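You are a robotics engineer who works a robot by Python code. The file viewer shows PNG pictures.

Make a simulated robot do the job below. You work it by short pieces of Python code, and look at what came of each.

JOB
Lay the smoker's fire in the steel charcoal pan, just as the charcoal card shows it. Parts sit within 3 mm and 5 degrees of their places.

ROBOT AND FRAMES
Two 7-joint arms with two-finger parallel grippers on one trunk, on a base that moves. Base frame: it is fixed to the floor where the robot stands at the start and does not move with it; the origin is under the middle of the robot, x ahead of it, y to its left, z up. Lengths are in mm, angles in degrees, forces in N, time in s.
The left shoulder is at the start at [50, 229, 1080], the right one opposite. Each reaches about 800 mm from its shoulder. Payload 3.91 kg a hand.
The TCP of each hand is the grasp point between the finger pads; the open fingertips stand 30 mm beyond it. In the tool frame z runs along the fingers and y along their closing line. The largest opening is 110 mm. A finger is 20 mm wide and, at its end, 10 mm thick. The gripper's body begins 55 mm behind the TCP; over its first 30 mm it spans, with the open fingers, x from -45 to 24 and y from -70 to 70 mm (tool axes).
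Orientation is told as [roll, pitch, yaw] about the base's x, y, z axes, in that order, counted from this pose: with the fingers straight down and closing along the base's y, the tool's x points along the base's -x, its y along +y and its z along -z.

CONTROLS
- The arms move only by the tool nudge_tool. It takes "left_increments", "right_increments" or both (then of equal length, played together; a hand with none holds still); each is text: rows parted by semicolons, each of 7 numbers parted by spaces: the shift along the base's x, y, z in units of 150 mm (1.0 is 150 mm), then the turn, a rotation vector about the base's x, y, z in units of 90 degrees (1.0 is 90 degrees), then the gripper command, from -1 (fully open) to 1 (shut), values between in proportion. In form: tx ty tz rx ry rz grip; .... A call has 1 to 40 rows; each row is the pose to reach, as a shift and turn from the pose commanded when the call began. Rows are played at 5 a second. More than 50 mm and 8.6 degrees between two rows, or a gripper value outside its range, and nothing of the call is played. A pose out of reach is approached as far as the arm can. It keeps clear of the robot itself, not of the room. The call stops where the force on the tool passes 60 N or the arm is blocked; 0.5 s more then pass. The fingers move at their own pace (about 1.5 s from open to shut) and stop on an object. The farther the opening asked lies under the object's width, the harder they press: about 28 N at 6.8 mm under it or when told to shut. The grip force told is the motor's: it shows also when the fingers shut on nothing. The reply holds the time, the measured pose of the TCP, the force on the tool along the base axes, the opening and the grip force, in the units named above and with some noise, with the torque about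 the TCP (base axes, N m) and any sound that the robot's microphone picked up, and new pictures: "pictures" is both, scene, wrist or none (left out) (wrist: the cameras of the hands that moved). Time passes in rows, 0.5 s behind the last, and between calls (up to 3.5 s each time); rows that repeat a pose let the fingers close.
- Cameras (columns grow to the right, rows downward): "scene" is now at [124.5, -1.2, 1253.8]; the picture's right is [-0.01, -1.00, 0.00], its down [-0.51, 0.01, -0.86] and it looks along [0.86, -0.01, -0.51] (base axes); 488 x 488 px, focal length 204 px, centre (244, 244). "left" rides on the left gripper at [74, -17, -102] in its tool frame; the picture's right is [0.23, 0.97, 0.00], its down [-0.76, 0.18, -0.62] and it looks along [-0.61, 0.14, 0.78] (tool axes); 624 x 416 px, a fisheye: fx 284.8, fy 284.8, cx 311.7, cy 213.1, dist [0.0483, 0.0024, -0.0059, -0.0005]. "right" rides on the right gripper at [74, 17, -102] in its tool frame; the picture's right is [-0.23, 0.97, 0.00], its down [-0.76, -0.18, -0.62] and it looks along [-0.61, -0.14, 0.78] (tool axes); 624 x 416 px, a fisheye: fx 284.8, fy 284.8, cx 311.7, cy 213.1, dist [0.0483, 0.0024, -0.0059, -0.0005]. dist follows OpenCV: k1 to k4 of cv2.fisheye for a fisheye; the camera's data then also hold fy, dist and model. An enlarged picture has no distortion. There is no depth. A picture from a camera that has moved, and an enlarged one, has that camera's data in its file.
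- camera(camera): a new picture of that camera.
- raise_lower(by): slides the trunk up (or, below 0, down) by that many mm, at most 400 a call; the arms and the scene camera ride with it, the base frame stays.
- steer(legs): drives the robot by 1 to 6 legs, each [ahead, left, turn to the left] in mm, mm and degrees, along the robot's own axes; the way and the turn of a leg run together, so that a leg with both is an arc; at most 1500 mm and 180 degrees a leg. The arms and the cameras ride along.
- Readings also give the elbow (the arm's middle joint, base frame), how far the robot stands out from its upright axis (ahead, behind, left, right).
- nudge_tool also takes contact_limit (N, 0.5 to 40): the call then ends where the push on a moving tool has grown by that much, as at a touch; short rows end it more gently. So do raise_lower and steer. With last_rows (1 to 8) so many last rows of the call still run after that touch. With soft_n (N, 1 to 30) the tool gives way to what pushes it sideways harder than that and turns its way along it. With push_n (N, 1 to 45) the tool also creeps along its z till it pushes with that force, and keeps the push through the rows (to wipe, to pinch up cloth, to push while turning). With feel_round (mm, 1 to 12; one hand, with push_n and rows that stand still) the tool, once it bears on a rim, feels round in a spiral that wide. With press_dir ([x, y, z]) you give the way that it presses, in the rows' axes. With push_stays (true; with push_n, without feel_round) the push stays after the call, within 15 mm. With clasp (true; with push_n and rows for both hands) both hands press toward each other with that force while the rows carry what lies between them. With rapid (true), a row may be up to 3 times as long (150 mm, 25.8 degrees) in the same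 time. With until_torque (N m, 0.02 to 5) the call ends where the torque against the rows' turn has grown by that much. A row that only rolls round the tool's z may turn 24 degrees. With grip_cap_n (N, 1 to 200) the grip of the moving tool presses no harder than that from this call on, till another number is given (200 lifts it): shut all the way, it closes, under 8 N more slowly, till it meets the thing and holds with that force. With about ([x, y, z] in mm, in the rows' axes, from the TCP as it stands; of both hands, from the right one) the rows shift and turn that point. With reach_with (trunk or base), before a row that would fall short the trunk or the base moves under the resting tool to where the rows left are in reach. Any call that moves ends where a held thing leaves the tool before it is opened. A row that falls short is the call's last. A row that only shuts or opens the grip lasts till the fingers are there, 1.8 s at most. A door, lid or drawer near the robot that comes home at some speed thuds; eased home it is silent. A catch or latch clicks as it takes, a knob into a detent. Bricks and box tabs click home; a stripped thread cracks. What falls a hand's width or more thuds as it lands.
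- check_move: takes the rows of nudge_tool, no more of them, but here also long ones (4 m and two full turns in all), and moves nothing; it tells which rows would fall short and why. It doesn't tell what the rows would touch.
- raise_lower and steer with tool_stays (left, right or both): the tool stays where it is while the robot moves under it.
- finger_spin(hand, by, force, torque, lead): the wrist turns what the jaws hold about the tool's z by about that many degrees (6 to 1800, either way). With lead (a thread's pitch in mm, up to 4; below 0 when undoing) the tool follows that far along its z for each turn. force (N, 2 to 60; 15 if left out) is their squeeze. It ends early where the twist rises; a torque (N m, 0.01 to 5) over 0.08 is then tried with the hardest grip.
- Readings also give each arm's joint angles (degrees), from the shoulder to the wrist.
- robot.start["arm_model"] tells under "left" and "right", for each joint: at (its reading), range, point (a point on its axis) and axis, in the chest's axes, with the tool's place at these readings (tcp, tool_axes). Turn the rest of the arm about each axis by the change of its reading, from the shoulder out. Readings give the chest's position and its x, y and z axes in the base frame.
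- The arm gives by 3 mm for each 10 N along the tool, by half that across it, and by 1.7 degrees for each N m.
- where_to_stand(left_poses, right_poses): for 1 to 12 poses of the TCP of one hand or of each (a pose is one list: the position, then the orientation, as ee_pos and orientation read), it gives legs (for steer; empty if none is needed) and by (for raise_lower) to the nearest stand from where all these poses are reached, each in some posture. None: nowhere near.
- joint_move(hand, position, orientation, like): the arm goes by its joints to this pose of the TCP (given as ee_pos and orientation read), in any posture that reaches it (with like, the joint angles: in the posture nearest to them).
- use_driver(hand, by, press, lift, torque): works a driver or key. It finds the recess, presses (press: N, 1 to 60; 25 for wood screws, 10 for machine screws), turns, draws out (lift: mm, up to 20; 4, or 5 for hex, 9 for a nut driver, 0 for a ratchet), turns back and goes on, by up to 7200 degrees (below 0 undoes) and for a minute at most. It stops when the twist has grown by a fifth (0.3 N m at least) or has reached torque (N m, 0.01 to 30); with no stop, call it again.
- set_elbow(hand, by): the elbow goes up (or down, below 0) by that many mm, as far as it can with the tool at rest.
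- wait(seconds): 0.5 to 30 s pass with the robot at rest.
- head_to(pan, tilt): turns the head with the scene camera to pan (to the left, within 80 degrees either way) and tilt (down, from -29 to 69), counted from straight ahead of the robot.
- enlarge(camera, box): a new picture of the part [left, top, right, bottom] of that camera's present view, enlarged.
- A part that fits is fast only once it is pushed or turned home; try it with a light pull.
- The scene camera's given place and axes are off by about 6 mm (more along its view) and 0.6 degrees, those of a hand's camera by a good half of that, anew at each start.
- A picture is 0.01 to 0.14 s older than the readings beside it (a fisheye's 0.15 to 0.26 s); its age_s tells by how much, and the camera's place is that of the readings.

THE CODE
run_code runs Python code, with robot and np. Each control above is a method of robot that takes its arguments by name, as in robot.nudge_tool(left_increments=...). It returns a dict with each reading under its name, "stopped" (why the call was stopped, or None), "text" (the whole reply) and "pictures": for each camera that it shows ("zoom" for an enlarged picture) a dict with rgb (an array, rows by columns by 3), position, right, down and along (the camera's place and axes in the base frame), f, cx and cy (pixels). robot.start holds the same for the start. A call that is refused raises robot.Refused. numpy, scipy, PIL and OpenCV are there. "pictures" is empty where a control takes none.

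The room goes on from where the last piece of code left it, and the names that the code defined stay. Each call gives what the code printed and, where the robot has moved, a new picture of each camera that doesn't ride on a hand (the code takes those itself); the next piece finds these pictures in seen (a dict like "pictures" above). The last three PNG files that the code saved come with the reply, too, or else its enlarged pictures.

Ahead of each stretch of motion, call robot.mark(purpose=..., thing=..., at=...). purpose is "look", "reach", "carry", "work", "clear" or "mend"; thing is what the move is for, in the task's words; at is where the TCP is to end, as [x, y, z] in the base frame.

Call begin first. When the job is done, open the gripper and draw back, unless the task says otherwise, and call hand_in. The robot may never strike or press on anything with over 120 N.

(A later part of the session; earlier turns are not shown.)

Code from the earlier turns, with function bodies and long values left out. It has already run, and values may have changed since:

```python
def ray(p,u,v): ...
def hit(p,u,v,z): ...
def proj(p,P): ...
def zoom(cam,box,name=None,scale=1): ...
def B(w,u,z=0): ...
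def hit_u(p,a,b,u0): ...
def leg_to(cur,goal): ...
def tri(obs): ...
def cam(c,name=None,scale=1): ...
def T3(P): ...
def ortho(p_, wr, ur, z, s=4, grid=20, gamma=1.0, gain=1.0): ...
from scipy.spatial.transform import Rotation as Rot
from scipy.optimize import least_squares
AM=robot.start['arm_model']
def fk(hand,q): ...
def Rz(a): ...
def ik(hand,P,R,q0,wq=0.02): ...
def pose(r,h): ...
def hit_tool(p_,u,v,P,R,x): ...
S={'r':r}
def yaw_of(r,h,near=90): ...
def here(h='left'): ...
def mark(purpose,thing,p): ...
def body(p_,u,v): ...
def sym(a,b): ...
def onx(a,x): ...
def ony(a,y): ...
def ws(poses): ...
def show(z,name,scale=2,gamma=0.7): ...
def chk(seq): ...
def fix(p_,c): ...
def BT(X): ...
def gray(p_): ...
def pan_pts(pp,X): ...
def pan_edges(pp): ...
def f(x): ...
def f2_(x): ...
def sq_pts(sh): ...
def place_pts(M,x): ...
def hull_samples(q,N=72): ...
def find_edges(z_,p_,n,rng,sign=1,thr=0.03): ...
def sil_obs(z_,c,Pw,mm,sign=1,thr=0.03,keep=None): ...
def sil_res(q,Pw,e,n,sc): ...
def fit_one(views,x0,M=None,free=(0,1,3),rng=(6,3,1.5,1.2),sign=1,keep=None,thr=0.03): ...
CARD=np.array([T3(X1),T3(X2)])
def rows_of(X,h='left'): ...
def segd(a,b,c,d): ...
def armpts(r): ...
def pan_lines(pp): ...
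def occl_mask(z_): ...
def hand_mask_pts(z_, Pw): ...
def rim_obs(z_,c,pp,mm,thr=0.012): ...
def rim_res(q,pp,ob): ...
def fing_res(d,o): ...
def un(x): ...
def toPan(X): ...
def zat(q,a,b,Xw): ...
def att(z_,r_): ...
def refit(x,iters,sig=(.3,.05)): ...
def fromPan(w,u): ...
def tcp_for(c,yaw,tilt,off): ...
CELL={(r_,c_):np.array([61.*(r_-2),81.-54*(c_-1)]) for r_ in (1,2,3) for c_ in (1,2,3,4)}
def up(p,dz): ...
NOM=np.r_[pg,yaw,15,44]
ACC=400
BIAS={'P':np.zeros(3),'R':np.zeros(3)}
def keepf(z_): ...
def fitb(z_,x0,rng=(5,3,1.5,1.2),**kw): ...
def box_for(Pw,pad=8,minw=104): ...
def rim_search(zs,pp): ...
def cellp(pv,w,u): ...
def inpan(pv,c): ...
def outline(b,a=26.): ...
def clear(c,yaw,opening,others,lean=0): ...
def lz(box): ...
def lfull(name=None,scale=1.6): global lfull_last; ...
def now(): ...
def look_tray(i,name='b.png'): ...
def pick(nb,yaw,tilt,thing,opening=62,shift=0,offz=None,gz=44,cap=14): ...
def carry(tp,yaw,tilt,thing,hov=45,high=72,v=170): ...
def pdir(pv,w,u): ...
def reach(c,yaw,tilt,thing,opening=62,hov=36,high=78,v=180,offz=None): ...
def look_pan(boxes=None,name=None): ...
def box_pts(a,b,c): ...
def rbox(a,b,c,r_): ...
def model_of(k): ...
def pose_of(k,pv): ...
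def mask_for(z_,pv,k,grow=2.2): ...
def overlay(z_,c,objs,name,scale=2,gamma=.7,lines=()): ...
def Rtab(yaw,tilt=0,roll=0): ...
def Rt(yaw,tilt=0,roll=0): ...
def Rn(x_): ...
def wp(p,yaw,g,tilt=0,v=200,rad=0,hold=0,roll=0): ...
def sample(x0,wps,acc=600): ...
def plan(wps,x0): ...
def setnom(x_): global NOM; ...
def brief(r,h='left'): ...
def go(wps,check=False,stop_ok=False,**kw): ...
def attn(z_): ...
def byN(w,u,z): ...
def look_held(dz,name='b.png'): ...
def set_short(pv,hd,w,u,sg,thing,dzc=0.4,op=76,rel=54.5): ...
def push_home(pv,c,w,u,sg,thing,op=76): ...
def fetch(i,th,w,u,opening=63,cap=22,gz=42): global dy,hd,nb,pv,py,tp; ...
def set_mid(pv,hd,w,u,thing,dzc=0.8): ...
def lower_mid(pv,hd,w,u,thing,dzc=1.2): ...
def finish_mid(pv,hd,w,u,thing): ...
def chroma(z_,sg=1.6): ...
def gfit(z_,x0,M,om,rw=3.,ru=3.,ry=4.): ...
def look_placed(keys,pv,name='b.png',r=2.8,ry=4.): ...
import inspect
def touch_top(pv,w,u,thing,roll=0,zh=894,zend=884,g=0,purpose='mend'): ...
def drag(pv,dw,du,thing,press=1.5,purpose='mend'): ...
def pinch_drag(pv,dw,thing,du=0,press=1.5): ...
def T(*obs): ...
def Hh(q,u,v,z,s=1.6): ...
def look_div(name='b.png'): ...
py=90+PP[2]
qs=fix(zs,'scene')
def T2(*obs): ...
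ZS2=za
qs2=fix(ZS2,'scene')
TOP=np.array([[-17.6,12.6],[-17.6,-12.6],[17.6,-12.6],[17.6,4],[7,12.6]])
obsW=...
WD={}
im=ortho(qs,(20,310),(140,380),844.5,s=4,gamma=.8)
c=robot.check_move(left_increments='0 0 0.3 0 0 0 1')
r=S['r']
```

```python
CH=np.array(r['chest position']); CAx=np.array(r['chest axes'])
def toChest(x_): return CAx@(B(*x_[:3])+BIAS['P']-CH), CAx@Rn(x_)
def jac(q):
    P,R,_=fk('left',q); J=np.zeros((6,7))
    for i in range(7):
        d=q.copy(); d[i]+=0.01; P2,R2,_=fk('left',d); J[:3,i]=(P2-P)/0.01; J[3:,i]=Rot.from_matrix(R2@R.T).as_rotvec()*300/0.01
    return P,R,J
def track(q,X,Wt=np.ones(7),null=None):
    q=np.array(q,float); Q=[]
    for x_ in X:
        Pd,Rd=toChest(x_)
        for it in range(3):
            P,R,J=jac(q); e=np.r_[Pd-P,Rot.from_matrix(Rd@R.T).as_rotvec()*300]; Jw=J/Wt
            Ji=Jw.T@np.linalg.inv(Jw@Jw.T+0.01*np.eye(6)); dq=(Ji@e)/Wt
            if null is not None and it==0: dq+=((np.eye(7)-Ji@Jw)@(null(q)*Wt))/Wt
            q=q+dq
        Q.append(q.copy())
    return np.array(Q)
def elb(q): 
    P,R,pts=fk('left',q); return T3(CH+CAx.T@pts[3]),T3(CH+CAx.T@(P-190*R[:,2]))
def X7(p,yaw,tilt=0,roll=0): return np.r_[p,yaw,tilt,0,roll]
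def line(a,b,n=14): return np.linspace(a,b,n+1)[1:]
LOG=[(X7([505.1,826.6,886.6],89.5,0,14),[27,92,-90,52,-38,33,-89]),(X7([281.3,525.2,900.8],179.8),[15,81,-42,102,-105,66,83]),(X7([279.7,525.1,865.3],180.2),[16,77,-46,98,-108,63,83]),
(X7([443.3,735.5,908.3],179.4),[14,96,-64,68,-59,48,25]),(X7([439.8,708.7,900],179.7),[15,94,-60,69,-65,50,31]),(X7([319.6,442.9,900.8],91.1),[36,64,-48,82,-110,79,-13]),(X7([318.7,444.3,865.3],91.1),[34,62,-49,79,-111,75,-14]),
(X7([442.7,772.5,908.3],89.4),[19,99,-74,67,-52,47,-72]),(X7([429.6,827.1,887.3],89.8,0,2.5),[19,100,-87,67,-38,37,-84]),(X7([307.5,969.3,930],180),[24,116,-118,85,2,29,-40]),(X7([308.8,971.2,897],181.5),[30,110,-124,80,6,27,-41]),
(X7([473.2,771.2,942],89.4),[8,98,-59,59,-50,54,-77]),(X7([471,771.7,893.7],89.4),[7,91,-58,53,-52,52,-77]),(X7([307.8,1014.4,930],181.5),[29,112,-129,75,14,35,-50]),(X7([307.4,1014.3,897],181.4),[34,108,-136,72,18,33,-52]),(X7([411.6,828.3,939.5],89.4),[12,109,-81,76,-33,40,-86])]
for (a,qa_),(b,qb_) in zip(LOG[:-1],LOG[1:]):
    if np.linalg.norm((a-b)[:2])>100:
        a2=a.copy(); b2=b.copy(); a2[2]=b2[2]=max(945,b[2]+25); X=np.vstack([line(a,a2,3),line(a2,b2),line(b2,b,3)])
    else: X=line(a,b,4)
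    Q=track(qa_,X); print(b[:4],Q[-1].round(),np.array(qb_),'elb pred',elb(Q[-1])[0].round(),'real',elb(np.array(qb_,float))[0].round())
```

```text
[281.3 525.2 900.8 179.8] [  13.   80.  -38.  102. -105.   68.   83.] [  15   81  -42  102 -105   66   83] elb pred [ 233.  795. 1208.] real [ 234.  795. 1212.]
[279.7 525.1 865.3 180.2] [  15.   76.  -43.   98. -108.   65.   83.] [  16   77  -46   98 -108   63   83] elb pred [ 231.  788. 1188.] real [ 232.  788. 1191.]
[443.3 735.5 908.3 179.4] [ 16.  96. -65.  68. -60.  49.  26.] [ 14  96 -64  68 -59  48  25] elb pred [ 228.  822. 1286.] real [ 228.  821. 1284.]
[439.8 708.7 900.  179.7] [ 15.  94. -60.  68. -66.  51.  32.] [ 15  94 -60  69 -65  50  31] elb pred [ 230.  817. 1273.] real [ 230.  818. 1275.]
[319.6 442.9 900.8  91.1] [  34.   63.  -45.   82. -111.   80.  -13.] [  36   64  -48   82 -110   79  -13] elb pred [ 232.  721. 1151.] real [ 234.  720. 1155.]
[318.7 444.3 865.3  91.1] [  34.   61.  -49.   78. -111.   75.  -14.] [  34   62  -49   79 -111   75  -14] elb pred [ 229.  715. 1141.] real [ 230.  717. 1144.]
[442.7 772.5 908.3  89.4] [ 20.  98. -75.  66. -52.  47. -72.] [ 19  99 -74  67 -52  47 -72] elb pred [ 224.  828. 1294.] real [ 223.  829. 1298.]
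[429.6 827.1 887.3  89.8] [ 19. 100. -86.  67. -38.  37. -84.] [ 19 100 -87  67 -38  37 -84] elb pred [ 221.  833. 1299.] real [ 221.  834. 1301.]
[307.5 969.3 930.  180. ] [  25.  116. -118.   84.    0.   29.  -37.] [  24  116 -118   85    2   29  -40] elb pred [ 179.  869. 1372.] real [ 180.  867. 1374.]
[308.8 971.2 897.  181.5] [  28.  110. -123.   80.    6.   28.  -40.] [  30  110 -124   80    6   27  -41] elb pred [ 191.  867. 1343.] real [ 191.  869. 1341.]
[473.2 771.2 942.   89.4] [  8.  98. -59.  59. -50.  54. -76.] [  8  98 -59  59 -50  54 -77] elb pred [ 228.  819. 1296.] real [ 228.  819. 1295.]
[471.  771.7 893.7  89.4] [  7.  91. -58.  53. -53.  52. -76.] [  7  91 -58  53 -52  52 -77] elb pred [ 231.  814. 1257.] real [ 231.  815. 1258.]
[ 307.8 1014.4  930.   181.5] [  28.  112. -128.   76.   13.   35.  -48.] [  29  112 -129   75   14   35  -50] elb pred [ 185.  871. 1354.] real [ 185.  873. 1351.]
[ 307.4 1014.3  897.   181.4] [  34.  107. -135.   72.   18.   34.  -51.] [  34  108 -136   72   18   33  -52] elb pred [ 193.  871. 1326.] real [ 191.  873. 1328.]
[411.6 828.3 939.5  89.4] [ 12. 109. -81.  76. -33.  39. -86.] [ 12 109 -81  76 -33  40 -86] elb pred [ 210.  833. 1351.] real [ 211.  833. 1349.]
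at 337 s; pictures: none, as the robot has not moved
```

```python
qsf=fix(seen['scene'],'scene'); cb=Hh(qsf,174,363,821,1); print('card bottom right',cb, Hh(qsf,79,289,1081,1))
CS=np.array([(1-t)*((1-s)*CARD[0]+s*CARD[1])+t*((1-s)*cb+s*(cb+CARD[1]-CARD[0])*[1,1,0]+s*np.array([0,0,821])) for s in np.linspace(0,1,22) for t in np.linspace(0,1,15)])
CS=np.vstack([CS,[[w,u,z] for w in (135,170,205) for u in np.linspace(482,902,15) for z in (825,)],[[135+(205-135)*t,u,1082-261*t] for t in np.linspace(0,1,12) for u in np.linspace(560,830,8)]])
def clr(q):
    P,R,pts=fk('left',q); f_=lambda X:np.array([T3(CH+CAx.T@x) for x in np.atleast_2d(X)])
    s_,e_,w_,t_,c_=f_([pts[1],pts[3],P-190*R[:,2],P,P+R@[74,-17,-102]]); t=np.linspace(0,1,16)[:,None]
    d=lambda a,b:np.linalg.norm((a+(b-a)*t)[:,None]-CS[None],axis=2).min()
    return d(s_,e_),d(e_,w_),d(w_,t_),np.linalg.norm(CS-c_,axis=1).min()
def swivel_to(q,x_,dz):
    q=np.array(q,float); z0=elb(q)[0][2]
    for i in range(400):
        P,R,J=jac(q); n=np.linalg.svd(J)[2][-1]; s=np.sign(elb(q+n*0.5)[0][2]-elb(q)[0][2])*np.sign(dz)
        q=track(q+s*n*1.0,[x_])[-1]
        if abs(elb(q)[0][2]-z0)>=abs(dz): break
    return q
JOBS=[('A1',(3,1),12),('C2',(3,3),0),('H2',(2,2),0),('H1',(1,2),0),('A2',(2,4),0),('C1',(1,4),0)]
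def pick_yaw(n): return (90+WD[n][3]-30)%180+30
print([round(pick_yaw(n)) for n,_,_ in JOBS], Rt(180,12)[:,2])
def sim(q,x0,via,zl=960,verbose=True):
    out=[]; x=x0.copy(); lo,hi=np.array(AM['left']['range']).T
    for n,k,tl in JOBS:
        yw=pick_yaw(n); pg=tcp_for(WD[n][:3],yw,tl,[0,0,30]); tp=tcp_for([*fromPan(*CELL[k]),866.7],180,tl,[0,0,30])
        pts=[X7([*x[:2],zl],x[3],x[4]),X7(via,(x[3]+yw)/2,(x[4]+tl)/2),X7([*pg[:2],zl],yw,tl),X7(pg,yw,tl),X7([*pg[:2],zl],yw,tl),X7(via,(180+yw)/2,tl),X7([*tp[:2],zl],180,tl),X7(tp,180,tl)]
        Qs=[]
        for p_ in pts:
            Q=track(q,line(x,p_,max(3,int(np.linalg.norm((p_-x)[:3])/35)))); q=Q[-1]; x=p_; Qs.append(Q)
        Qa=np.vstack(Qs); C_=np.array([clr(a) for a in Qa]); m=np.minimum(Qa-lo,hi-Qa).min(0)
        if verbose: print(n,'min clear',C_.min(0).round(),'at pick',np.round(clr(Qs[3][-1])),'q pick',Qs[3][-1].round(),'elb',elb(Qs[3][-1])[0].round(),'q put',q.round(),'margin',m.min().round(),m.argmin())
        out.append(C_.min(0))
    return np.array(out)
x0=X7([411.7,828.3,950],89.4); q0=track(r['left_joint angles'],line(NOM*[1,1,1,1,1,0,1],x0,3))[-1]; print(q0.round(),elb(q0)[0].round())
for dz in (0,40,70):
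    q1=swivel_to(q0,x0,dz) if dz else q0; print('dz',dz,q1.round(),elb(q1)[0].round()); sim(q1,x0,[300,400,985])
```

```text
card bottom right [ -9.05 478.26 821.  ] [ 137.77  482.33 1081.  ]
[120, 155, 84, 146, 84, 72] [ 0.21 -0.   -0.98]
[ 12. 111. -80.  77. -34.  40. -85.] [ 207.  834. 1359.]
dz 0 [ 12. 111. -80.  77. -34.  40. -85.] [ 207.  834. 1359.]
A1 min clear [183. 159. 149. 221.] at pick [234. 204. 258. 326.] q pick [-82. 184.  11.  67. -35.  22.  41.] elb [  54.  402. 1292.] q put [ 12.  93. -87.  46. -17.  37. -14.] margin -37.0 1
C2 min clear [126. 138. 161. 216.] at pick [217. 173. 233. 268.] q pick [-82. 173.  18.  70. -36.  34.  66.] elb [ 107.  428. 1294.] q put [ -1.  76. -13.  35. -87.  70.  11.] margin -26.0 1
H2 min clear [  9.   3. 136. 210.] at pick [ 10.   7. 167. 243.] q pick [  33.   30.  -48.   92. -137.   94.   10.] elb [ 143.  605. 1044.] q put [ -35.   57.   48.   60. -117.   83.   14.] margin 7.0 5
H1 min clear [ 20.  15. 161. 250.] at pick [ 20.  15. 260. 326.] q pick [  52.   20.  -44.   45. -135.   84.   44.] elb [ 134.  513. 1099.] q put [ -64.   55.   52.   80. -102.   72.   27.] margin -4.0 0
A2 min clear [115. 101. 159. 234.] at pick [153. 128. 236. 312.] q pick [-95. 160.  54.  74. -83.  53.  22.] elb [ 156.  466. 1233.] q put [-57.  81.  27.  67. -82.  60.  34.] margin -29.0 0
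C1 min clear [ 99.  99. 169. 250.] at pick [165. 123. 180. 284.] q pick [-94. 141.  51.  68. -75.  51. -19.] elb [ 218.  545. 1238.] q put [ -53.   63.   40.   86. -106.   73.   43.] margin -28.0 0
dz 40 [ -21.  115.  -67.   77.    0.   36. -107.] [ 228.  773. 1370.]
A1 min clear [185. 159. 149. 221.] at pick [263. 229. 258. 326.] q pick [-83. 201. -16.  67.  36.  23.  -7.] elb [ -27.  384. 1286.] q put [-62.  97. -31.  46.  10.  37. -26.] margin -56.0 1
C2 min clear [166. 177. 161. 216.] at pick [259. 204. 233. 268.] q pick [-82. 198. -21.  70.  43.  35.  18.] elb [ -10.  386. 1289.] q put [-96. 116. -23.  36.  34.  57. -18.] margin -54.0 1
H2 min clear [181. 157. 136. 210.] at pick [265. 172. 167. 243.] q pick [-73. 191.  -2.  92.  20.  16. -40.] elb [  20.  399. 1337.] q put [-64. 111. -41.  61.  25.  42. -28.] margin -45.0 1
H1 min clear [194. 171. 161. 250.] at pick [194. 171. 260. 326.] q pick [-92. 186. -25.  45.  34.  48.  13.] elb [  58.  404. 1241.] q put [-46. 114. -55.  80.  28.  30. -36.] margin -41.0 1
A2 min clear [209. 180. 159. 234.] at pick [263. 220. 236. 312.] q pick [-78. 196.  -5.  74.  18.  28. -32.] elb [  -3.  389. 1308.] q put [-71. 125. -36.  67.  32.  39. -21.] margin -49.0 1
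C1 min clear [217. 148. 169. 250.] at pick [217. 148. 180. 284.] q pick [-81. 170.  -6.  68.   8.  32. -60.] elb [ 125.  441. 1298.] q put [-58. 127. -41.  86.  31.  26. -26.] margin -24.0 1
dz 70 [ -21.  115.  -67.   77.    0.   36. -107.] [ 228.  773. 1370.]
A1 min clear [185. 159. 149. 221.] at pick [263. 229. 258. 326.] q pick [-83. 201. -16.  67.  36.  23.  -7.] elb [ -27.  384. 1286.] q put [-62.  97. -31.  46.  10.  37. -26.] margin -56.0 1
C2 min clear [166. 177. 161. 216.] at pick [259. 204. 233. 268.] q pick [-82. 198. -21.  70.  43.  35.  18.] elb [ -10.  386. 1289.] q put [-96. 116. -23.  36.  34.  57. -18.] margin -54.0 1
H2 min clear [181. 157. 136. 210.] at pick [265. 172. 167. 243.] q pick [-73. 191.  -2.  92.  20.  16. -40.] elb [  20.  399. 1337.] q put [-64. 111. -41.  61.  25.  42. -28.] margin -45.0 1
H1 min clear [194. 171. 161. 250.] at pick [194. 171. 260. 326.] q pick [-92. 186. -25.  45.  34.  48.  13.] elb [  58.  404. 1241.] q put [-46. 114. -55.  80.  28.  30. -36.] margin -41.0 1
A2 min clear [209. 180. 159. 234.] at pick [263. 220. 236. 312.] q pick [-78. 196.  -5.  74.  18.  28. -32.] elb [  -3.  389. 1308.] q put [-71. 125. -36.  67.  32.  39. -21.] margin -49.0 1
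C1 min clear [217. 148. 169. 250.] at pick [217. 148. 180. 284.] q pick [-81. 170.  -6.  68.   8.  32. -60.] elb [ 125.  441. 1298.] q put [-58. 127. -41.  86.  31.  26. -26.] margin -24.0 1
at 337 s; pictures: none, as the robot has not moved
```

```python
lo,hi=np.array(AM['left']['range']).T
def selfmotion(q,x_,step=4,n=120):
    out=[]
    for sg in (1,-1):
        a=track(q,[x_]*3)[-1]; prev=None; L_=[]
        for i in range(n):
            nn=np.linalg.svd(jac(a)[2])[2][-1]
            nn=nn*(sg*np.sign(nn[0]+1e-9) if prev is None else np.sign(nn@prev)); prev=nn
            a=track(a+nn*step,[x_])[-1]
            if (a<lo).any() or (a>hi).any(): break
            L_.append(a)
        out=L_[::-1]+out if sg==-1 else [track(q,[x_]*3)[-1]]+L_
    return np.array(out)
for n,k_,tl in JOBS:
    yw=pick_yaw(n); x_=X7(tcp_for(WD[n][:3],yw,tl,[0,0,30]),yw,tl)
    qq,e_=ik('left',*toChest(x_),np.array([70,25,-100,75,-90,70,20.]))
    Q=selfmotion(qq,x_,step=6); print(n,round(e_,2))
    for a in Q[::3]:
        if a[0]>35: print('   ',a.round(),elb(a)[0].round(),np.round(clr(a)))
```

```text
A1 0.01
    [  37.    8.  -31.   67. -162.   86.   30.] [  61.  527. 1032.] [ 44.  44. 258. 326.]
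    [  41.   13.  -43.   67. -152.   83.   36.] [  90.  527. 1048.] [ 29.  29. 258. 326.]
    [  46.   18.  -55.   67. -143.   80.   42.] [ 114.  523. 1070.] [ 16.  16. 258. 326.]
    [  53.   21.  -67.   67. -134.   75.   48.] [ 134.  517. 1094.] [ 15.  15. 258. 326.]
    [  59.   23.  -79.   67. -125.   70.   52.] [ 148.  508. 1121.] [ 42.  33. 258. 326.]
    [  66.   24.  -92.   67. -117.   64.   56.] [ 155.  496. 1150.] [ 71.  59. 258. 326.]
    [  73.   23. -105.   67. -109.   58.   59.] [ 157.  483. 1178.] [ 99.  87. 258. 326.]
    [  80.   20. -117.   67. -100.   52.   61.] [ 152.  469. 1206.] [126. 112. 258. 326.]
    [  85.   17. -129.   67.  -90.   45.   62.] [ 141.  454. 1232.] [154. 136. 258. 326.]
    [  90.   12. -140.   67.  -80.   38.   61.] [ 124.  439. 1254.] [178. 157. 258. 326.]
C2 0.01
    [  36.   15.  -30.   70. -151.   97.   62.] [  91.  547. 1035.] [ 19.  19. 233. 268.]
    [  41.   20.  -42.   70. -141.   93.   68.] [ 118.  549. 1053.] [ 12.  12. 233. 268.]
    [  46.   25.  -53.   70. -132.   88.   73.] [ 141.  547. 1075.] [  9.   9. 233. 268.]
    [  52.   28.  -65.   70. -123.   83.   77.] [ 160.  542. 1101.] [ 29.  15. 233. 268.]
    [  59.   30.  -78.   70. -114.   77.   80.] [ 173.  534. 1127.] [ 58.  39. 233. 268.]
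    [  66.   31.  -91.   70. -106.   71.   82.] [ 181.  524. 1155.] [ 85.  61. 233. 268.]
    [  73.   30. -103.   70.  -97.   65.   84.] [ 183.  511. 1183.] [111.  83. 233. 268.]
    [  80.   28. -116.   70.  -88.   58.   84.] [ 180.  497. 1210.] [135. 104. 233. 268.]
    [  86.   24. -128.   70.  -79.   52.   83.] [ 171.  481. 1235.] [157. 123. 233. 268.]
    [  91.   20. -139.   70.  -68.   46.   81.] [ 157.  465. 1257.] [177. 140. 233. 268.]
H2 0.01
    [  35.   31.  -51.   92. -134.   93.   12.] [ 150.  603. 1052.] [ 12.   8. 167. 243.]
    [  43.   35.  -63.   92. -127.   87.   17.] [ 173.  594. 1081.] [ 24.   8. 167. 243.]
    [  51.   38.  -75.   92. -120.   81.   21.] [ 190.  583. 1111.] [ 55.  10. 167. 243.]
    [  60.   39.  -88.   92. -114.   74.   25.] [ 201.  569. 1141.] [ 83.  31. 167. 243.]
    [  69.   38. -100.   92. -109.   68.   27.] [ 207.  554. 1172.] [110.  52. 167. 243.]
    [  77.   36. -113.   92. -103.   61.   29.] [ 206.  536. 1204.] [135.  73. 167. 243.]
    [  85.   33. -125.   92.  -96.   53.   31.] [ 199.  516. 1235.] [161.  92. 167. 243.]
    [  92.   27. -136.   92.  -89.   45.   31.] [ 184.  494. 1265.] [185. 112. 167. 243.]
    [  98.   21. -146.   92.  -80.   37.   30.] [ 163.  472. 1291.] [207. 129. 167. 243.]
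H1 0.0
    [  46.   10.  -14.   45. -163.   90.   33.] [  90.  501. 1071.] [ 39.  30. 260. 326.]
    [  48.   14.  -26.   45. -151.   88.   38.] [ 109.  507. 1080.] [ 27.  19. 260. 326.]
    [  51.   18.  -39.   45. -140.   86.   42.] [ 127.  512. 1092.] [ 19.  10. 260. 326.]
    [  54.   22.  -51.   45. -129.   82.   45.] [ 141.  513. 1107.] [ 27.  23. 260. 326.]
    [  59.   24.  -64.   45. -119.   78.   48.] [ 153.  512. 1124.] [ 46.  41. 260. 326.]
    [  63.   26.  -77.   45. -108.   74.   50.] [ 162.  508. 1142.] [ 66.  58. 260. 326.]
    [ 68.  26. -90.  45. -98.  69.  51.] [ 167.  502. 1161.] [ 85.  75. 260. 326.]
    [  73.   26. -103.   45.  -87.   65.   51.] [ 168.  495. 1180.] [103.  92. 260. 326.]
    [  78.   24. -115.   45.  -76.   60.   50.] [ 166.  485. 1197.] [119. 106. 260. 326.]
    [  82.   22. -128.   45.  -64.   56.   49.] [ 161.  475. 1213.] [134. 119. 260. 326.]
    [  85.   19. -139.   45.  -52.   52.   46.] [ 152.  464. 1227.] [147. 131. 260. 326.]
A2 0.0
    [  36.   12.  -36.   74. -151.   98.   -1.] [  77.  543. 1030.] [ 30.  30. 236. 312.]
    [  41.   18.  -47.   74. -141.   94.    5.] [ 106.  541. 1049.] [ 12.  12. 236. 312.]
    [  46.   22.  -58.   74. -131.   89.   10.] [ 130.  536. 1073.] [ 12.  11. 236. 312.]
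    [  53.   25.  -70.   74. -122.   83.   14.] [ 148.  528. 1100.] [ 22.  16. 236. 312.]
    [  60.   26.  -83.   74. -114.   77.   18.] [ 161.  517. 1129.] [ 53.  38. 236. 312.]
    [  68.   26.  -95.   74. -106.   71.   20.] [ 168.  505. 1158.] [ 82.  64. 236. 312.]
    [  75.   25. -107.   74.  -97.   64.   22.] [ 168.  491. 1188.] [111.  90. 236. 312.]
    [  82.   22. -119.   74.  -89.   57.   22.] [ 162.  475. 1217.] [138. 115. 236. 312.]
    [  88.   19. -131.   74.  -79.   50.   21.] [ 150.  459. 1244.] [165. 138. 236. 312.]
    [  93.   14. -141.   74.  -68.   43.   18.] [ 132.  444. 1266.] [188. 158. 236. 312.]
C1 0.01
    [  36.   30.  -28.   68. -141.   92.  -33.] [ 153.  597. 1057.] [ 11.  12. 180. 284.]
    [  40.   35.  -40.   68. -131.   88.  -28.] [ 174.  601. 1078.] [ 25.  38. 180. 284.]
    [  46.   39.  -52.   68. -122.   83.  -24.] [ 192.  602. 1102.] [ 49.  59. 180. 284.]
    [  52.   42.  -65.   68. -114.   77.  -21.] [ 206.  599. 1126.] [ 73.  81. 180. 284.]
    [  59.   44.  -79.   68. -107.   72.  -19.] [ 215.  593. 1151.] [ 95.  91. 180. 284.]
    [ 67.  44. -92.  68. -99.  67. -18.] [ 221.  584. 1174.] [116. 100. 180. 284.]
    [  74.   44. -105.   68.  -91.   61.  -18.] [ 223.  572. 1198.] [134. 109. 180. 284.]
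    [  81.   41. -118.   68.  -83.   56.  -18.] [ 222.  558. 1220.] [152. 117. 180. 284.]
    [  87.   38. -131.   68.  -73.   50.  -19.] [ 216.  542. 1242.] [168. 124. 180. 284.]
    [  92.   34. -142.   68.  -63.   45.  -22.] [ 207.  524. 1260.] [181. 131. 180. 284.]
at 337 s; pictures: none, as the robot has not moved
```

```python
def track(q,X,mg=2.):
    q=np.array(q,float); Q=[]
    for x_ in X:
        Pd,Rd=toChest(x_)
        for it in range(3):
            P,R,J=jac(q); e=np.r_[Pd-P,Rot.from_matrix(Rd@R.T).as_rotvec()*300]; act=np.ones(7,bool); dq=np.zeros(7)
            for _ in range(3):
                Ja=J[:,act]; dq[act]=Ja.T@np.linalg.solve(Ja@Ja.T+0.01*np.eye(6),e-J[:,~act]@dq[~act])
                bad=act&((q+dq<lo+mg)|(q+dq>hi-mg))
                if not bad.any(): break
                dq[bad]=np.clip(q+dq,lo+mg,hi-mg)[bad]-q[bad]; act&=~bad
            q=q+dq
        Q.append(q.copy())
    return np.array(Q)
Qp=selfmotion(q0,x0,step=8)
for a in Qp[::2]: print(a.round(),elb(a)[0].round())
```

```text
[ -64.  126.  -61.   77.   55.   48. -139.] [ 248.  665. 1333.]
[ -64.  126.  -61.   77.   55.   48. -139.] [ 248.  665. 1333.]
[ -64.  126.  -61.   77.   55.   48. -139.] [ 248.  665. 1333.]
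[ -64.  126.  -61.   77.   55.   48. -139.] [ 248.  665. 1333.]
[ -64.  126.  -61.   77.   55.   48. -139.] [ 248.  665. 1333.]
[ -64.  126.  -61.   77.   55.   48. -139.] [ 248.  665. 1333.]
[ -64.  126.  -61.   77.   55.   48. -139.] [ 248.  665. 1333.]
[ -64.  126.  -61.   77.   55.   48. -139.] [ 248.  665. 1333.]
[ -64.  126.  -61.   77.   55.   48. -139.] [ 248.  665. 1333.]
[ -64.  126.  -61.   77.   55.   48. -139.] [ 248.  665. 1333.]
[ -64.  126.  -61.   77.   55.   48. -139.] [ 248.  665. 1333.]
[ -64.  126.  -61.   77.   55.   48. -139.] [ 248.  665. 1333.]
[ -64.  126.  -61.   77.   55.   48. -139.] [ 248.  665. 1333.]
[ -64.  126.  -61.   77.   55.   48. -139.] [ 248.  665. 1333.]
[ -64.  126.  -61.   77.   55.   48. -139.] [ 248.  665. 1333.]
[ -64.  126.  -61.   77.   55.   48. -139.] [ 248.  665. 1333.]
[ -64.  126.  -61.   77.   55.   48. -139.] [ 248.  665. 1333.]
[ -64.  126.  -61.   77.   55.   48. -139.] [ 248.  665. 1333.]
[ -64.  126.  -61.   77.   55.   48. -139.] [ 248.  665. 1333.]
[ -64.  126.  -61.   77.   55.   48. -139.] [ 248.  665. 1333.]
[ -64.  126.  -61.   77.   55.   48. -139.] [ 248.  665. 1333.]
[ -64.  126.  -61.   77.   55.   48. -139.] [ 248.  665. 1333.]
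[ -64.  126.  -61.   77.   55.   48. -139.] [ 248.  665. 1333.]
[ -64.  126.  -61.   77.   55.   48. -139.] [ 248.  665. 1333.]
[ -64.  126.  -61.   77.   55.   48. -139.] [ 248.  665. 1333.]
[ -64.  126.  -61.   77.   55.   48. -139.] [ 248.  665. 1333.]
[ -64.  126.  -61.   77.   55.   48. -139.] [ 248.  665. 1333.]
[ -64.  126.  -61.   77.   55.   48. -139.] [ 248.  665. 1333.]
[ -64.  126.  -61.   77.   55.   48. -139.] [ 248.  665. 1333.]
[ -64.  126.  -61.   77.   55.   48. -139.] [ 248.  665. 1333.]
[ -64.  126.  -61.   77.   55.   48. -139.] [ 248.  665. 1333.]
[ -64.  126.  -61.   77.   55.   48. -139.] [ 248.  665. 1333.]
[ -64.  126.  -61.   77.   55.   48. -139.] [ 248.  665. 1333.]
[ -64.  126.  -61.   77.   55.   48. -139.] [ 248.  665. 1333.]
[ -64.  126.  -61.   77.   55.   48. -139.] [ 248.  665. 1333.]
[ -64.  126.  -61.   77.   55.   48. -139.] [ 248.  665. 1333.]
[ -64.  126.  -61.   77.   55.   48. -139.] [ 248.  665. 1333.]
[ -64.  126.  -61.   77.   55.   48. -139.] [ 248.  665. 1333.]
[ -64.  126.  -61.   77.   55.   48. -139.] [ 248.  665. 1333.]
[ -64.  126.  -61.   77.   55.   48. -139.] [ 248.  665. 1333.]
[ -64.  126.  -61.   77.   55.   48. -139.] [ 248.  665. 1333.]
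[ -64.  126.  -61.   77.   55.   48. -139.] [ 248.  665. 1333.]
[ -64.  126.  -61.   77.   55.   48. -139.] [ 248.  665. 1333.]
[ -64.  126.  -61.   77.   55.   48. -139.] [ 248.  665. 1333.]
[ -64.  126.  -61.   77.   55.   48. -139.] [ 248.  665. 1333.]
[ -64.  126.  -61.   77.   55.   48. -139.] [ 248.  665. 1333.]
[ -64.  126.  -61.   77.   55.   48. -139.] [ 248.  665. 1333.]
[ -64.  126.  -61.   77.   55.   48. -139.] [ 248.  665. 1333.]
[ -64.  126.  -61.   77.   55.   48. -139.] [ 248.  665. 1333.]
[ -64.  126.  -61.   77.   55.   48. -139.] [ 248.  665. 1333.]
[ -64.  126.  -61.   77.   55.   48. -139.] [ 248.  665. 1333.]
[ -64.  126.  -61.   77.   55.   48. -139.] [ 248.  665. 1333.]
[ -61.  125.  -61.   77.   52.   46. -137.] [ 248.  673. 1339.]
[ -52.  122.  -61.   77.   41.   42. -132.] [ 245.  697. 1352.]
[ -44.  120.  -62.   77.   29.   39. -125.] [ 241.  719. 1362.]
[ -35.  118.  -63.   77.   18.   37. -118.] [ 236.  740. 1367.]
[ -27.  116.  -65.   77.    7.   36. -111.] [ 231.  761. 1370.]
[ -18.  114.  -68.   77.   -4.   36. -104.] [ 226.  780. 1370.]
[ -9. 113. -72.  77. -14.  37. -97.] [ 220.  799. 1368.]
[  1. 112. -76.  77. -24.  38. -91.] [ 214.  816. 1364.]
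[ 12. 111. -80.  77. -34.  40. -85.] [ 207.  834. 1359.]
[ 23. 110. -86.  77. -42.  43. -81.] [ 201.  850. 1351.]
[ 34. 110. -91.  77. -50.  45. -76.] [ 193.  866. 1341.]
[ 46. 111. -97.  77. -58.  49. -73.] [ 186.  880. 1329.]
[  58.  111. -103.   77.  -65.   53.  -70.] [ 178.  894. 1314.]
[  71.  113. -108.   77.  -72.   57.  -68.] [ 169.  907. 1296.]
[  83.  114. -112.   77.  -80.   63.  -67.] [ 160.  917. 1274.]
[  95.  117. -116.   77.  -87.   69.  -66.] [ 151.  925. 1249.]
[ 107.  120. -118.   77.  -95.   75.  -66.] [ 142.  929. 1219.]
[ 118.  123. -119.   77. -103.   82.  -67.] [ 134.  926. 1187.]
[ 129.  126. -119.   77. -112.   89.  -69.] [ 127.  918. 1154.]
[ 139.  130. -118.   77. -121.   95.  -73.] [ 123.  903. 1123.]
[ 149.  133. -116.   77. -131.  101.  -77.] [ 121.  881. 1095.]
[ 158.  136. -113.   77. -141.  106.  -82.] [ 122.  856. 1071.]
[ 166.  138. -110.   77. -152.  110.  -88.] [ 125.  827. 1053.]
[ 168.  139. -110.   77. -154.  111.  -90.] [ 126.  822. 1050.]
[ 168.  139. -110.   77. -154.  111.  -90.] [ 126.  822. 1050.]
[ 168.  139. -110.   77. -154.  111.  -90.] [ 126.  822. 1050.]
[ 168.  139. -110.   77. -154.  111.  -90.] [ 126.  822. 1050.]
[ 168.  139. -110.   77. -154.  111.  -90.] [ 126.  822. 1050.]
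[ 168.  139. -110.   77. -154.  111.  -90.] [ 126.  822. 1050.]
[ 168.  139. -110.   77. -154.  111.  -90.] [ 126.  822. 1050.]
[ 168.  139. -110.   77. -154.  111.  -90.] [ 126.  822. 1050.]
[ 168.  139. -110.   77. -154.  111.  -90.] [ 126.  822. 1050.]
[ 168.  139. -110.   77. -154.  111.  -90.] [ 126.  822. 1050.]
[ 168.  139. -110.   77. -154.  111.  -90.] [ 126.  822. 1050.]
[ 168.  139. -110.   77. -154.  111.  -90.] [ 126.  822. 1050.]
[ 168.  139. -110.   77. -154.  111.  -90.] [ 126.  822. 1050.]
[ 168.  139. -110.   77. -154.  111.  -90.] [ 126.  822. 1050.]
[ 168.  139. -110.   77. -154.  111.  -90.] [ 126.  822. 1050.]
[ 168.  139. -110.   77. -154.  111.  -90.] [ 126.  822. 1050.]
[ 168.  139. -110.   77. -154.  111.  -90.] [ 126.  822. 1050.]
[ 168.  139. -110.   77. -154.  111.  -90.] [ 126.  822. 1050.]
[ 168.  139. -110.   77. -154.  111.  -90.] [ 126.  822. 1050.]
[ 168.  139. -110.   77. -154.  111.  -90.] [ 126.  822. 1050.]
[ 168.  139. -110.   77. -154.  111.  -90.] [ 126.  822. 1050.]
[ 168.  139. -110.   77. -154.  111.  -90.] [ 126.  822. 1050.]
[ 168.  139. -110.   77. -154.  111.  -90.] [ 126.  822. 1050.]
[ 168.  139. -110.   77. -154.  111.  -90.] [ 126.  822. 1050.]
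[ 168.  139. -110.   77. -154.  111.  -90.] [ 126.  822. 1050.]
[ 168.  139. -110.   77. -154.  111.  -90.] [ 126.  822. 1050.]
[ 168.  139. -110.   77. -154.  111.  -90.] [ 126.  822. 1050.]
[ 168.  139. -110.   77. -154.  111.  -90.] [ 126.  822. 1050.]
[ 168.  139. -110.   77. -154.  111.  -90.] [ 126.  822. 1050.]
[ 168.  139. -110.   77. -154.  111.  -90.] [ 126.  822. 1050.]
[ 168.  139. -110.   77. -154.  111.  -90.] [ 126.  822. 1050.]
[ 168.  139. -110.   77. -154.  111.  -90.] [ 126.  822. 1050.]
[ 168.  139. -110.   77. -154.  111.  -90.] [ 126.  822. 1050.]
[ 168.  139. -110.   77. -154.  111.  -90.] [ 126.  822. 1050.]
[ 168.  139. -110.   77. -154.  111.  -90.] [ 126.  822. 1050.]
[ 168.  139. -110.   77. -154.  111.  -90.] [ 126.  822. 1050.]
[ 168.  139. -110.   77. -154.  111.  -90.] [ 126.  822. 1050.]
[ 168.  139. -110.   77. -154.  111.  -90.] [ 126.  822. 1050.]
[ 168.  139. -110.   77. -154.  111.  -90.] [ 126.  822. 1050.]
[ 168.  139. -110.   77. -154.  111.  -90.] [ 126.  822. 1050.]
[ 168.  139. -110.   77. -154.  111.  -90.] [ 126.  822. 1050.]
[ 168.  139. -110.   77. -154.  111.  -90.] [ 126.  822. 1050.]
[ 168.  139. -110.   77. -154.  111.  -90.] [ 126.  822. 1050.]
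[ 168.  139. -110.   77. -154.  111.  -90.] [ 126.  822. 1050.]
[ 168.  139. -110.   77. -154.  111.  -90.] [ 126.  822. 1050.]
[ 168.  139. -110.   77. -154.  111.  -90.] [ 126.  822. 1050.]
at 337 s; pictures: none, as the robot has not moved
```

```python
for q1t in (45,65,85):
    q1=Qp[np.argmin(abs(Qp[:,0]-q1t))]; print('start',q1.round(),elb(q1)[0].round()); sim(q1,x0,[300,400,975])
```

```text
start [ 46. 111. -97.  77. -58.  49. -73.] [ 186.  880. 1329.]
A1 min clear [ 19.  17. 148. 221.] at pick [ 19.  17. 258. 326.] q pick [  54.   22.  -69.   67. -132.   74.   48.] elb [ 137.  515. 1099.] q put [  46.   93. -116.   46.  -23.   38.  -11.] margin 27.0 5
C2 min clear [ 20.   8. 161. 216.] at pick [ 20.   8. 233. 268.] q pick [  50.   27.  -61.   70. -125.   85.   76.] elb [ 154.  544. 1092.] q put [ 21.  82. -59.  35. -62.  63.   9.] margin 18.0 5
H2 min clear [ 25.   8. 136. 210.] at pick [ 25.   9. 167. 243.] q pick [  43.   35.  -63.   92. -127.   87.   17.] elb [ 174.  594. 1081.] q put [ 23.  98. -86.  61. -39.  45.   5.] margin 16.0 5
H1 min clear [ 25.  20. 160. 250.] at pick [ 25.  20. 260. 326.] q pick [  54.   21.  -49.   45. -131.   83.   45.] elb [ 139.  513. 1104.] q put [ 22. 106. -91.  80. -41.  33.  11.] margin 16.0 5
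A2 min clear [  7.   7. 159. 234.] at pick [ 11.  11. 236. 312.] q pick [  43.   20.  -52.   74. -136.   92.    7.] elb [ 117.  539. 1060.] q put [ -29.   65.   28.   67. -109.   79.   32.] margin 9.0 5
C1 min clear [ 36.  47. 168. 251.] at pick [ 36.  47. 180. 284.] q pick [  43.   37.  -46.   68. -127.   85.  -26.] elb [ 183.  602. 1089.] q put [ -41.   56.   40.   86. -115.   83.   40.] margin 15.0 5
start [  65.  112. -105.   77.  -69.   55.  -69.] [ 174.  901. 1305.]
A1 min clear [ 56.  46. 148. 221.] at pick [ 56.  46. 258. 326.] q pick [  63.   23.  -86.   67. -121.   67.   54.] elb [ 152.  502. 1136.] q put [  71.   94. -137.   46.  -31.   39.   -8.] margin 10.0 2
C2 min clear [ 67.  46. 161. 216.] at pick [ 67.  46. 233. 268.] q pick [  61.   30.  -82.   70. -112.   76.   81.] elb [ 176.  531. 1135.] q put [ 44.  83. -91.  36. -52.  60.   7.] margin 20.0 2
H2 min clear [ 78.  28. 136. 210.] at pick [ 78.  28. 167. 243.] q pick [  59.   39.  -86.   92. -115.   76.   24.] elb [ 200.  572. 1136.] q put [  54.   98. -110.   61.  -50.   48.   10.] margin 29.0 5
H1 min clear [ 64.  56. 160. 250.] at pick [ 64.  56. 260. 326.] q pick [  63.   26.  -76.   45. -109.   74.   50.] elb [ 161.  509. 1140.] q put [  53.  108. -109.   80.  -60.   40.   21.] margin 29.0 5
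A2 min clear [ 42.  30. 159. 234.] at pick [ 42.  30. 236. 312.] q pick [  58.   26.  -78.   74. -117.   79.   17.] elb [ 158.  521. 1119.] q put [ 38.  93. -82.  67. -67.  51.  31.] margin 25.0 5
C1 min clear [ 81.  85. 168. 251.] at pick [ 81.  85. 180. 284.] q pick [  55.   43.  -70.   68. -111.   76.  -21.] elb [ 210.  597. 1135.] q put [ 35. 101. -84.  86. -72.  43.  42.] margin 28.0 5
start [  83.  114. -112.   77.  -80.   63.  -67.] [ 160.  917. 1274.]
A1 min clear [ 94.  82. 148. 221.] at pick [ 94.  82. 258. 326.] q pick [  72.   23. -102.   67. -110.   59.   58.] elb [ 157.  486. 1173.] q put [  84.   96. -145.   46.  -37.   40.   -6.] margin 2.0 2
C2 min clear [ 80.  58. 161. 216.] at pick [ 80.  58. 233. 268.] q pick [  65.   31.  -88.   70. -107.   72.   82.] elb [ 180.  526. 1150.] q put [  51.   83. -101.   36.  -48.   59.    6.] margin 15.0 2
H2 min clear [ 94.  40. 136. 210.] at pick [ 94.  40. 167. 243.] q pick [  64.   39.  -93.   92. -112.   72.   26.] elb [ 204.  563. 1155.] q put [  65.   99. -118.   61.  -54.   49.   11.] margin 29.0 2
H1 min clear [ 76.  68. 160. 250.] at pick [ 76.  68. 260. 326.] q pick [  66.   26.  -84.   45. -102.   71.   51.] elb [ 165.  505. 1153.] q put [  64.  109. -115.   80.  -67.   44.   24.] margin 30.0 1
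A2 min clear [ 65.  48. 159. 234.] at pick [ 65.  48. 236. 312.] q pick [  63.   27.  -87.   74. -111.   75.   19.] elb [ 164.  513. 1140.] q put [ 52.  93. -95.  67. -68.  52.  31.] margin 30.0 1
C1 min clear [100.  93. 168. 251.] at pick [100.  93. 180. 284.] q pick [  61.   44.  -82.   68. -105.   71.  -19.] elb [ 217.  591. 1156.] q put [ 51. 101. -96.  86. -76.  46.  44.] margin 33.0 5
at 337 s; pictures: none, as the robot has not moved
```

```python
QP={}
for n,k_,tl in JOBS:
    yw=pick_yaw(n); x_=X7(tcp_for(WD[n][:3],yw,tl,[0,0,30]),yw,tl)
    qq,e_=ik('left',*toChest(x_),np.array([88,20,-134,72,-80,48,20.]))
    for i in range(40):
        nn=np.linalg.svd(jac(qq)[2])[2][-1]; qq=track(qq+nn/nn[2]*np.clip(-138-qq[2],-3,3),[x_])[-1]
        if abs(qq[2]+138)<.3: break
    xh=x_.copy(); xh[2]+=55; QP[n]=(x_,qq,xh,track(qq,line(x_,xh,4))[-1]); print(n,qq.round(),np.round(clr(qq)),QP[n][3].round())
def tcp_of(q): P,R,_=fk('left',q); return T3(CH+CAx.T@P),np.degrees(np.arccos(-(CAx.T@R)[2,2]))
def jsim(qa_,qb_):
    Q=np.linspace(qa_,qb_,25); P=np.array([tcp_of(a)[0] for a in Q]); d=P[-1]-P[0]; d/=np.linalg.norm(d); dev=np.linalg.norm(np.cross(P-P[0],d),axis=1).max()
    print('   joint path: dev',dev.round(),'z',P[::3,2].round(),'lean',max(tcp_of(a)[1] for a in Q).round(),'clear',np.array([clr(a) for a in Q]).min(0).round(),'mid',P[12].round()); return P
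q=q0.copy(); x=x0.copy()
for n,k_,tl in JOBS:
    print(n); xl=X7([385,690,965],x[3],0); q=track(q,line(x,xl,8))[-1]; print('   leave',q.round())
    x_,qq,xh,qh=QP[n]; jsim(q,qh)
    tp=tcp_for([*fromPan(*CELL[k_]),866.7],180,tl,[0,0,30]); x=x_; q=qq; Qs=[]
    for p_ in [X7([*x_[:2],950],x_[3],tl),X7([310,410,975],(180+x_[3])/2,tl),X7([*tp[:2],955],180,tl),X7(tp,180,tl),X7([*tp[:2],950],180,tl)]:
        Q=track(q,line(x,p_,max(3,int(np.linalg.norm((p_-x)[:3])/30)))); q=Q[-1]; x=p_; Qs.append(Q)
    Qa=np.vstack(Qs); m=np.minimum(Qa-lo,hi-Qa).min(0); print('   back: clear',np.array([clr(a) for a in Qa]).min(0).round(),'q put',Qs[3][-1].round(),elb(Qs[3][-1])[0].round(),'margin',m.min().round(),m.argmin())
```

```text
A1 [  89.   13. -138.   67.  -82.   39.   61.] [174. 154. 258. 326.] [  97.   16. -137.   75.  -81.   43.   62.]
C2 [  91.   20. -138.   70.  -69.   46.   81.] [176. 139. 233. 268.] [  98.   23. -138.   77.  -68.   50.   82.]
H2 [  93.   26. -138.   92.  -87.   43.   31.] [189. 115. 167. 243.] [ 101.   30. -137.   98.  -84.   48.   31.]
H1 [  85.   19. -138.   45.  -54.   53.   46.] [146. 130. 260. 326.] [  94.   23. -139.   55.  -55.   55.   50.]
A2 [  91.   15. -138.   74.  -71.   45.   19.] [181. 152. 236. 312.] [  99.   18. -137.   81.  -70.   49.   21.]
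C1 [  90.   36. -138.   68.  -67.   47.  -21.] [176. 128. 180. 284.] [  99.   39. -139.   75.  -68.   51.  -19.]
A1
   leave [ -6. 114. -50.  91. -51.  39. -54.]
code157:9: RuntimeWarning: invalid value encountered in arccos
  def tcp_of(q): P,R,_=fk('left',q); return T3(CH+CAx.T@P),np.degrees(np.arccos(-(CAx.T@R)[2,2]))
   joint path: dev 179.0 z [965. 895. 833. 792. 777. 786. 811. 854. 918.] lean nan clear [105.  54.   7.  81.] mid [172. 475. 777.]
   back: clear [ 94.  94. 146. 221.] q put [ 138.  116. -138.   46. -102.   62.    5.] [ 172.  879. 1166.] margin 2.0 2
C2
   leave [ 123.  113. -129.   91. -103.   82.   48.]
   joint path: dev 123.0 z [ 965.  985.  998. 1003.  999.  987.  969.  945.  918.] lean nan clear [123. 123. 196. 250.] mid [361. 436. 999.]
   back: clear [163. 155. 166. 220.] q put [  79.   80. -145.   36.  -30.   56.    1.] [ 246.  766. 1239.] margin 2.0 2
H2
   leave [ 108.  110. -121.   91.  -96.   76.   49.]
   joint path: dev 105.0 z [965. 971. 974. 973. 968. 959. 948. 934. 918.] lean nan clear [155. 131. 138. 217.] mid [300. 428. 968.]
   back: clear [ 97.  97. 132. 208.] q put [ 131.  117. -137.   61. -101.   74.   17.] [ 165.  891. 1173.] margin 2.0 2
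H1
   leave [ 125.  114. -129.   91. -104.   84.   47.]
   joint path: dev 109.0 z [965. 982. 994. 999. 996. 986. 968. 945. 918.] lean nan clear [118. 118. 213. 311.] mid [406. 472. 996.]
   back: clear [ 85.  72. 165. 257.] q put [ 123.  128. -127.   80. -108.   77.   25.] [ 113.  932. 1161.] margin 2.0 2
A2
   leave [ 126.  114. -130.   91. -104.   84.   47.]
   joint path: dev 147.0 z [ 965.  991. 1009. 1016. 1012.  998.  976.  949.  918.] lean nan clear [116. 116. 193. 269.] mid [ 353.  418. 1012.]
   back: clear [140. 144. 156. 232.] q put [ 108.   96. -144.   67.  -76.   57.   33.] [ 220.  837. 1247.] margin 2.0 2
C1
   leave [ 108.  110. -122.   91.  -97.   76.   49.]
   joint path: dev 54.0 z [965. 966. 965. 962. 956. 949. 940. 930. 918.] lean nan clear [154. 157. 183. 261.] mid [363. 482. 956.]
   back: clear [100. 100. 171. 255.] q put [ 127.  117. -140.   86. -105.   73.   43.] [ 161.  898. 1178.] margin 2.0 2
at 337 s; pictures: none, as the robot has not moved
```

```python
def tcp_of(q): P,R,_=fk('left',q); return T3(CH+CAx.T@P),np.degrees(np.arccos(np.clip(-(CAx.T@R)[2,2],-1,1)))
def posture(x_,q1t,seed):
    qq,e_=ik('left',*toChest(x_),np.array(seed,float))
    for i in range(80):
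        nn=np.linalg.svd(jac(qq)[2])[2][-1]; st=np.clip((q1t-qq[0])/nn[0],-4,4); qn=track(qq+nn*st,[x_])[-1]
        if qn[2]<-138.5 and qn[2]<qq[2]: break
        qq=qn
        if abs(qq[0]-q1t)<.3: break
    return qq
QH={}
for q1t in (70,85):
  q=Qp[np.argmin(abs(Qp[:,0]-q1t))]; print('==',q1t)
  for n,k_,tl in JOBS:
    x_,qq,xh,qh=QP[n]; print(n); jsim(q,qh)
    tp=tcp_for([*fromPan(*CELL[k_]),866.7],180,tl,[0,0,30]); xp=X7([*tp[:2],950],180,tl); qp=posture(xp,q1t,[60,100,-115,55,-50,50,10])
    jsim(qh,qp); qput=track(qp,line(xp,X7(tp,180,tl),5))[-1]; print('   hover',qp.round(),'put',qput.round(),np.round(clr(qput))); q=qp
```

```text
== 70
A1
   joint path: dev 117.0 z [950. 912. 888. 875. 872. 877. 888. 902. 918.] lean 12.0 clear [169. 129. 137. 246.] mid [326. 437. 872.]
   joint path: dev 145.0 z [918. 903. 888. 875. 867. 868. 880. 907. 950.] lean 12.0 clear [166. 136. 180. 283.] mid [378. 425. 867.]
   hover [  70.  104. -115.   53.  -56.   47.    4.] put [  77.   95. -140.   46.  -33.   39.   -7.] [178. 191. 304. 389.]
C2
   joint path: dev 129.0 z [950. 908. 883. 871. 871. 879. 891. 905. 918.] lean 12.0 clear [168. 140. 159. 258.] mid [370. 450. 871.]
   joint path: dev 106.0 z [918. 910. 902. 894. 889. 890. 899. 918. 950.] lean 7.0 clear [165. 146. 174. 259.] mid [354. 407. 889.]
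   hover [  70.   91. -107.   45.  -62.   65.   13.] put [  59.   82. -113.   36.  -44.   59.    5.] [161. 183. 309. 407.]
H2
   joint path: dev 122.0 z [950. 917. 897. 889. 889. 895. 903. 911. 918.] lean 6.0 clear [167. 122. 145. 244.] mid [324. 415. 889.]
   joint path: dev 113.0 z [918. 909. 899. 889. 882. 882. 891. 913. 950.] lean 8.0 clear [172. 109. 106. 227.] mid [298. 455. 882.]
   hover [  70.  107. -108.   67.  -67.   59.   17.] put [  72.  100. -122.   61.  -57.   50.   12.] [187. 194. 251. 349.]
H1
   joint path: dev 89.0 z [950. 915. 892. 878. 873. 876. 885. 900. 918.] lean 9.0 clear [165. 153. 166. 281.] mid [381. 485. 873.]
   joint path: dev 89.0 z [918. 894. 877. 867. 865. 872. 888. 914. 950.] lean 10.0 clear [167. 150. 138. 256.] mid [351. 509. 865.]
   hover [  70.  117. -108.   85.  -76.   56.   27.] put [  73.  111. -120.   80.  -72.   47.   25.] [200. 178. 192. 291.]
A2
   joint path: dev 108.0 z [950. 912. 889. 878. 876. 882. 892. 905. 918.] lean 11.0 clear [171. 120.  96. 222.] mid [281. 452. 876.]
   joint path: dev 88.0 z [918. 911. 903. 895. 891. 892. 900. 919. 950.] lean 9.0 clear [168. 129. 134. 256.] mid [277. 388. 891.]
   hover [  70.   99. -101.   73.  -77.   62.   35.] put [  67.   93. -108.   67.  -69.   53.   31.] [182. 198. 249. 348.]
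C1
   joint path: dev 48.0 z [950. 923. 906. 896. 892. 893. 898. 907. 918.] lean 7.0 clear [171. 154. 146. 265.] mid [348. 471. 892.]
   joint path: dev 47.0 z [918. 903. 892. 887. 886. 892. 903. 922. 950.] lean 9.0 clear [173. 149. 116. 238.] mid [314. 488. 886.]
   hover [  70.  108. -102.   91.  -84.   59.   45.] put [  68.  102. -110.   86.  -81.   50.   45.] [193. 185. 191. 290.]
== 85
A1
   joint path: dev 130.0 z [950. 929. 915. 907. 904. 905. 909. 914. 918.] lean 12.0 clear [178. 143. 173. 277.] mid [354. 433. 904.]
   joint path: dev 164.0 z [918. 918. 916. 913. 912. 914. 920. 931. 950.] lean 12.0 clear [178. 153. 215. 303.] mid [414. 418. 912.]
   hover [  85.  106. -121.   53.  -67.   51.    6.] put [  84.   96. -145.   46.  -37.   40.   -6.] [176. 188. 304. 389.]
C2
   joint path: dev 146.0 z [950. 931. 919. 913. 912. 913. 915. 917. 918.] lean 12.0 clear [178. 153. 196. 259.] mid [404. 445. 912.]
   joint path: dev 117.0 z [918. 919. 919. 918. 918. 920. 925. 935. 950.] lean 3.0 clear [177. 157. 200. 259.] mid [380. 410. 918.]
   hover [  85.   91. -121.   45.  -62.   65.   13.] put [  70.   81. -129.   36.  -38.   57.    4.] [164. 188. 309. 407.]
H2
   joint path: dev 130.0 z [950. 932. 920. 914. 912. 913. 915. 917. 918.] lean 2.0 clear [177. 130. 165. 244.] mid [349. 419. 912.]
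   joint path: dev 130.0 z [918. 919. 918. 916. 915. 916. 921. 932. 950.] lean 4.0 clear [179. 122. 144. 231.] mid [330. 450. 915.]
   hover [  85.  109. -115.   67.  -76.   64.   19.] put [  89.  102. -131.   61.  -65.   54.   15.] [177. 182. 251. 349.]
H1
   joint path: dev 95.0 z [950. 934. 922. 914. 910. 909. 910. 914. 918.] lean 4.0 clear [177. 163. 200. 315.] mid [409. 482. 910.]
   joint path: dev 91.0 z [918. 909. 903. 900. 901. 906. 916. 931. 950.] lean 6.0 clear [178. 160. 173. 292.] mid [379. 506. 901.]
   hover [  85.  120. -113.   85.  -85.   63.   29.] put [  89.  115. -125.   80.  -82.   55.   27.] [177. 156. 192. 291.]
A2
   joint path: dev 124.0 z [950. 932. 920. 914. 912. 913. 915. 917. 918.] lean 6.0 clear [179. 138. 141. 252.] mid [314. 447. 912.]
   joint path: dev 101.0 z [918. 920. 920. 920. 920. 922. 927. 935. 950.] lean 5.0 clear [179. 146. 168. 269.] mid [306. 387. 920.]
   hover [  85.  100. -112.   73.  -81.   65.   35.] put [  82.   94. -122.   67.  -71.   54.   32.] [179. 194. 249. 348.]
C1
   joint path: dev 47.0 z [950. 936. 926. 919. 916. 914. 914. 916. 918.] lean 4.0 clear [179. 157. 170. 268.] mid [370. 471. 916.]
   joint path: dev 38.0 z [918. 913. 909. 908. 910. 915. 923. 934. 950.] lean 6.0 clear [179. 155. 144. 255.] mid [335. 488. 910.]
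   hover [  85.  109. -111.   91.  -89.   65.   46.] put [  84.  104. -121.   86.  -85.   54.   45.] [182. 175. 191. 290.]
at 337 s; pictures: none, as the robot has not moved
```

```python
p=NOM[:3].copy(); th='near divider'
mark('clear',th,np.r_[p[:2],965])
go([wp(p,py,16,hold=1),wp(up(p,32),py,16,v=50,rad=6),wp(np.r_[p[:2],965],py,48,v=100)])
r=S['r']; CH=np.array(r['chest position']); CAx=np.array(r['chest axes'])
qn=np.array(r['left_joint angles']); xx=NOM.copy(); qt=posture(xx,87,qn); print(qn,qt.round(),elb(qn)[0].round(),elb(qt)[0].round())
lfull('a.png'); pv=look_pan(); z4=lz([255,160,359,264]); show(z4,'b.png',1.6,0.6)
```

```text
8 rows, now [411.7 828.3 965.   89.4   0.   48.    0. ]
  t 339.3 | tcp [413.1 828.7 964.5] oerr [-0.1  0.1 -0.5] F [-0.6 -0.  -0.6] grip 48.2 0.0 | elb [ 202.  836. 1366.] card 241 251 q [ 12. 113. -80.  78. -33.  41. -86.] cz 1268.0
[ 12.2 112.9 -80.3  77.7 -32.9  41.4 -86.4] [  87.  116. -111.   78.  -84.   68.  -66.] [ 203.  835. 1369.] [ 153.  925. 1267.]
pan [441.57 799.47  -0.73 861.78] d [-1.43 -0.03 -0.08  0.45] n [ 0 23 18 23  0 23 17 24] med 0.07
at 339 s; pictures: scene, a.png, b.png
```

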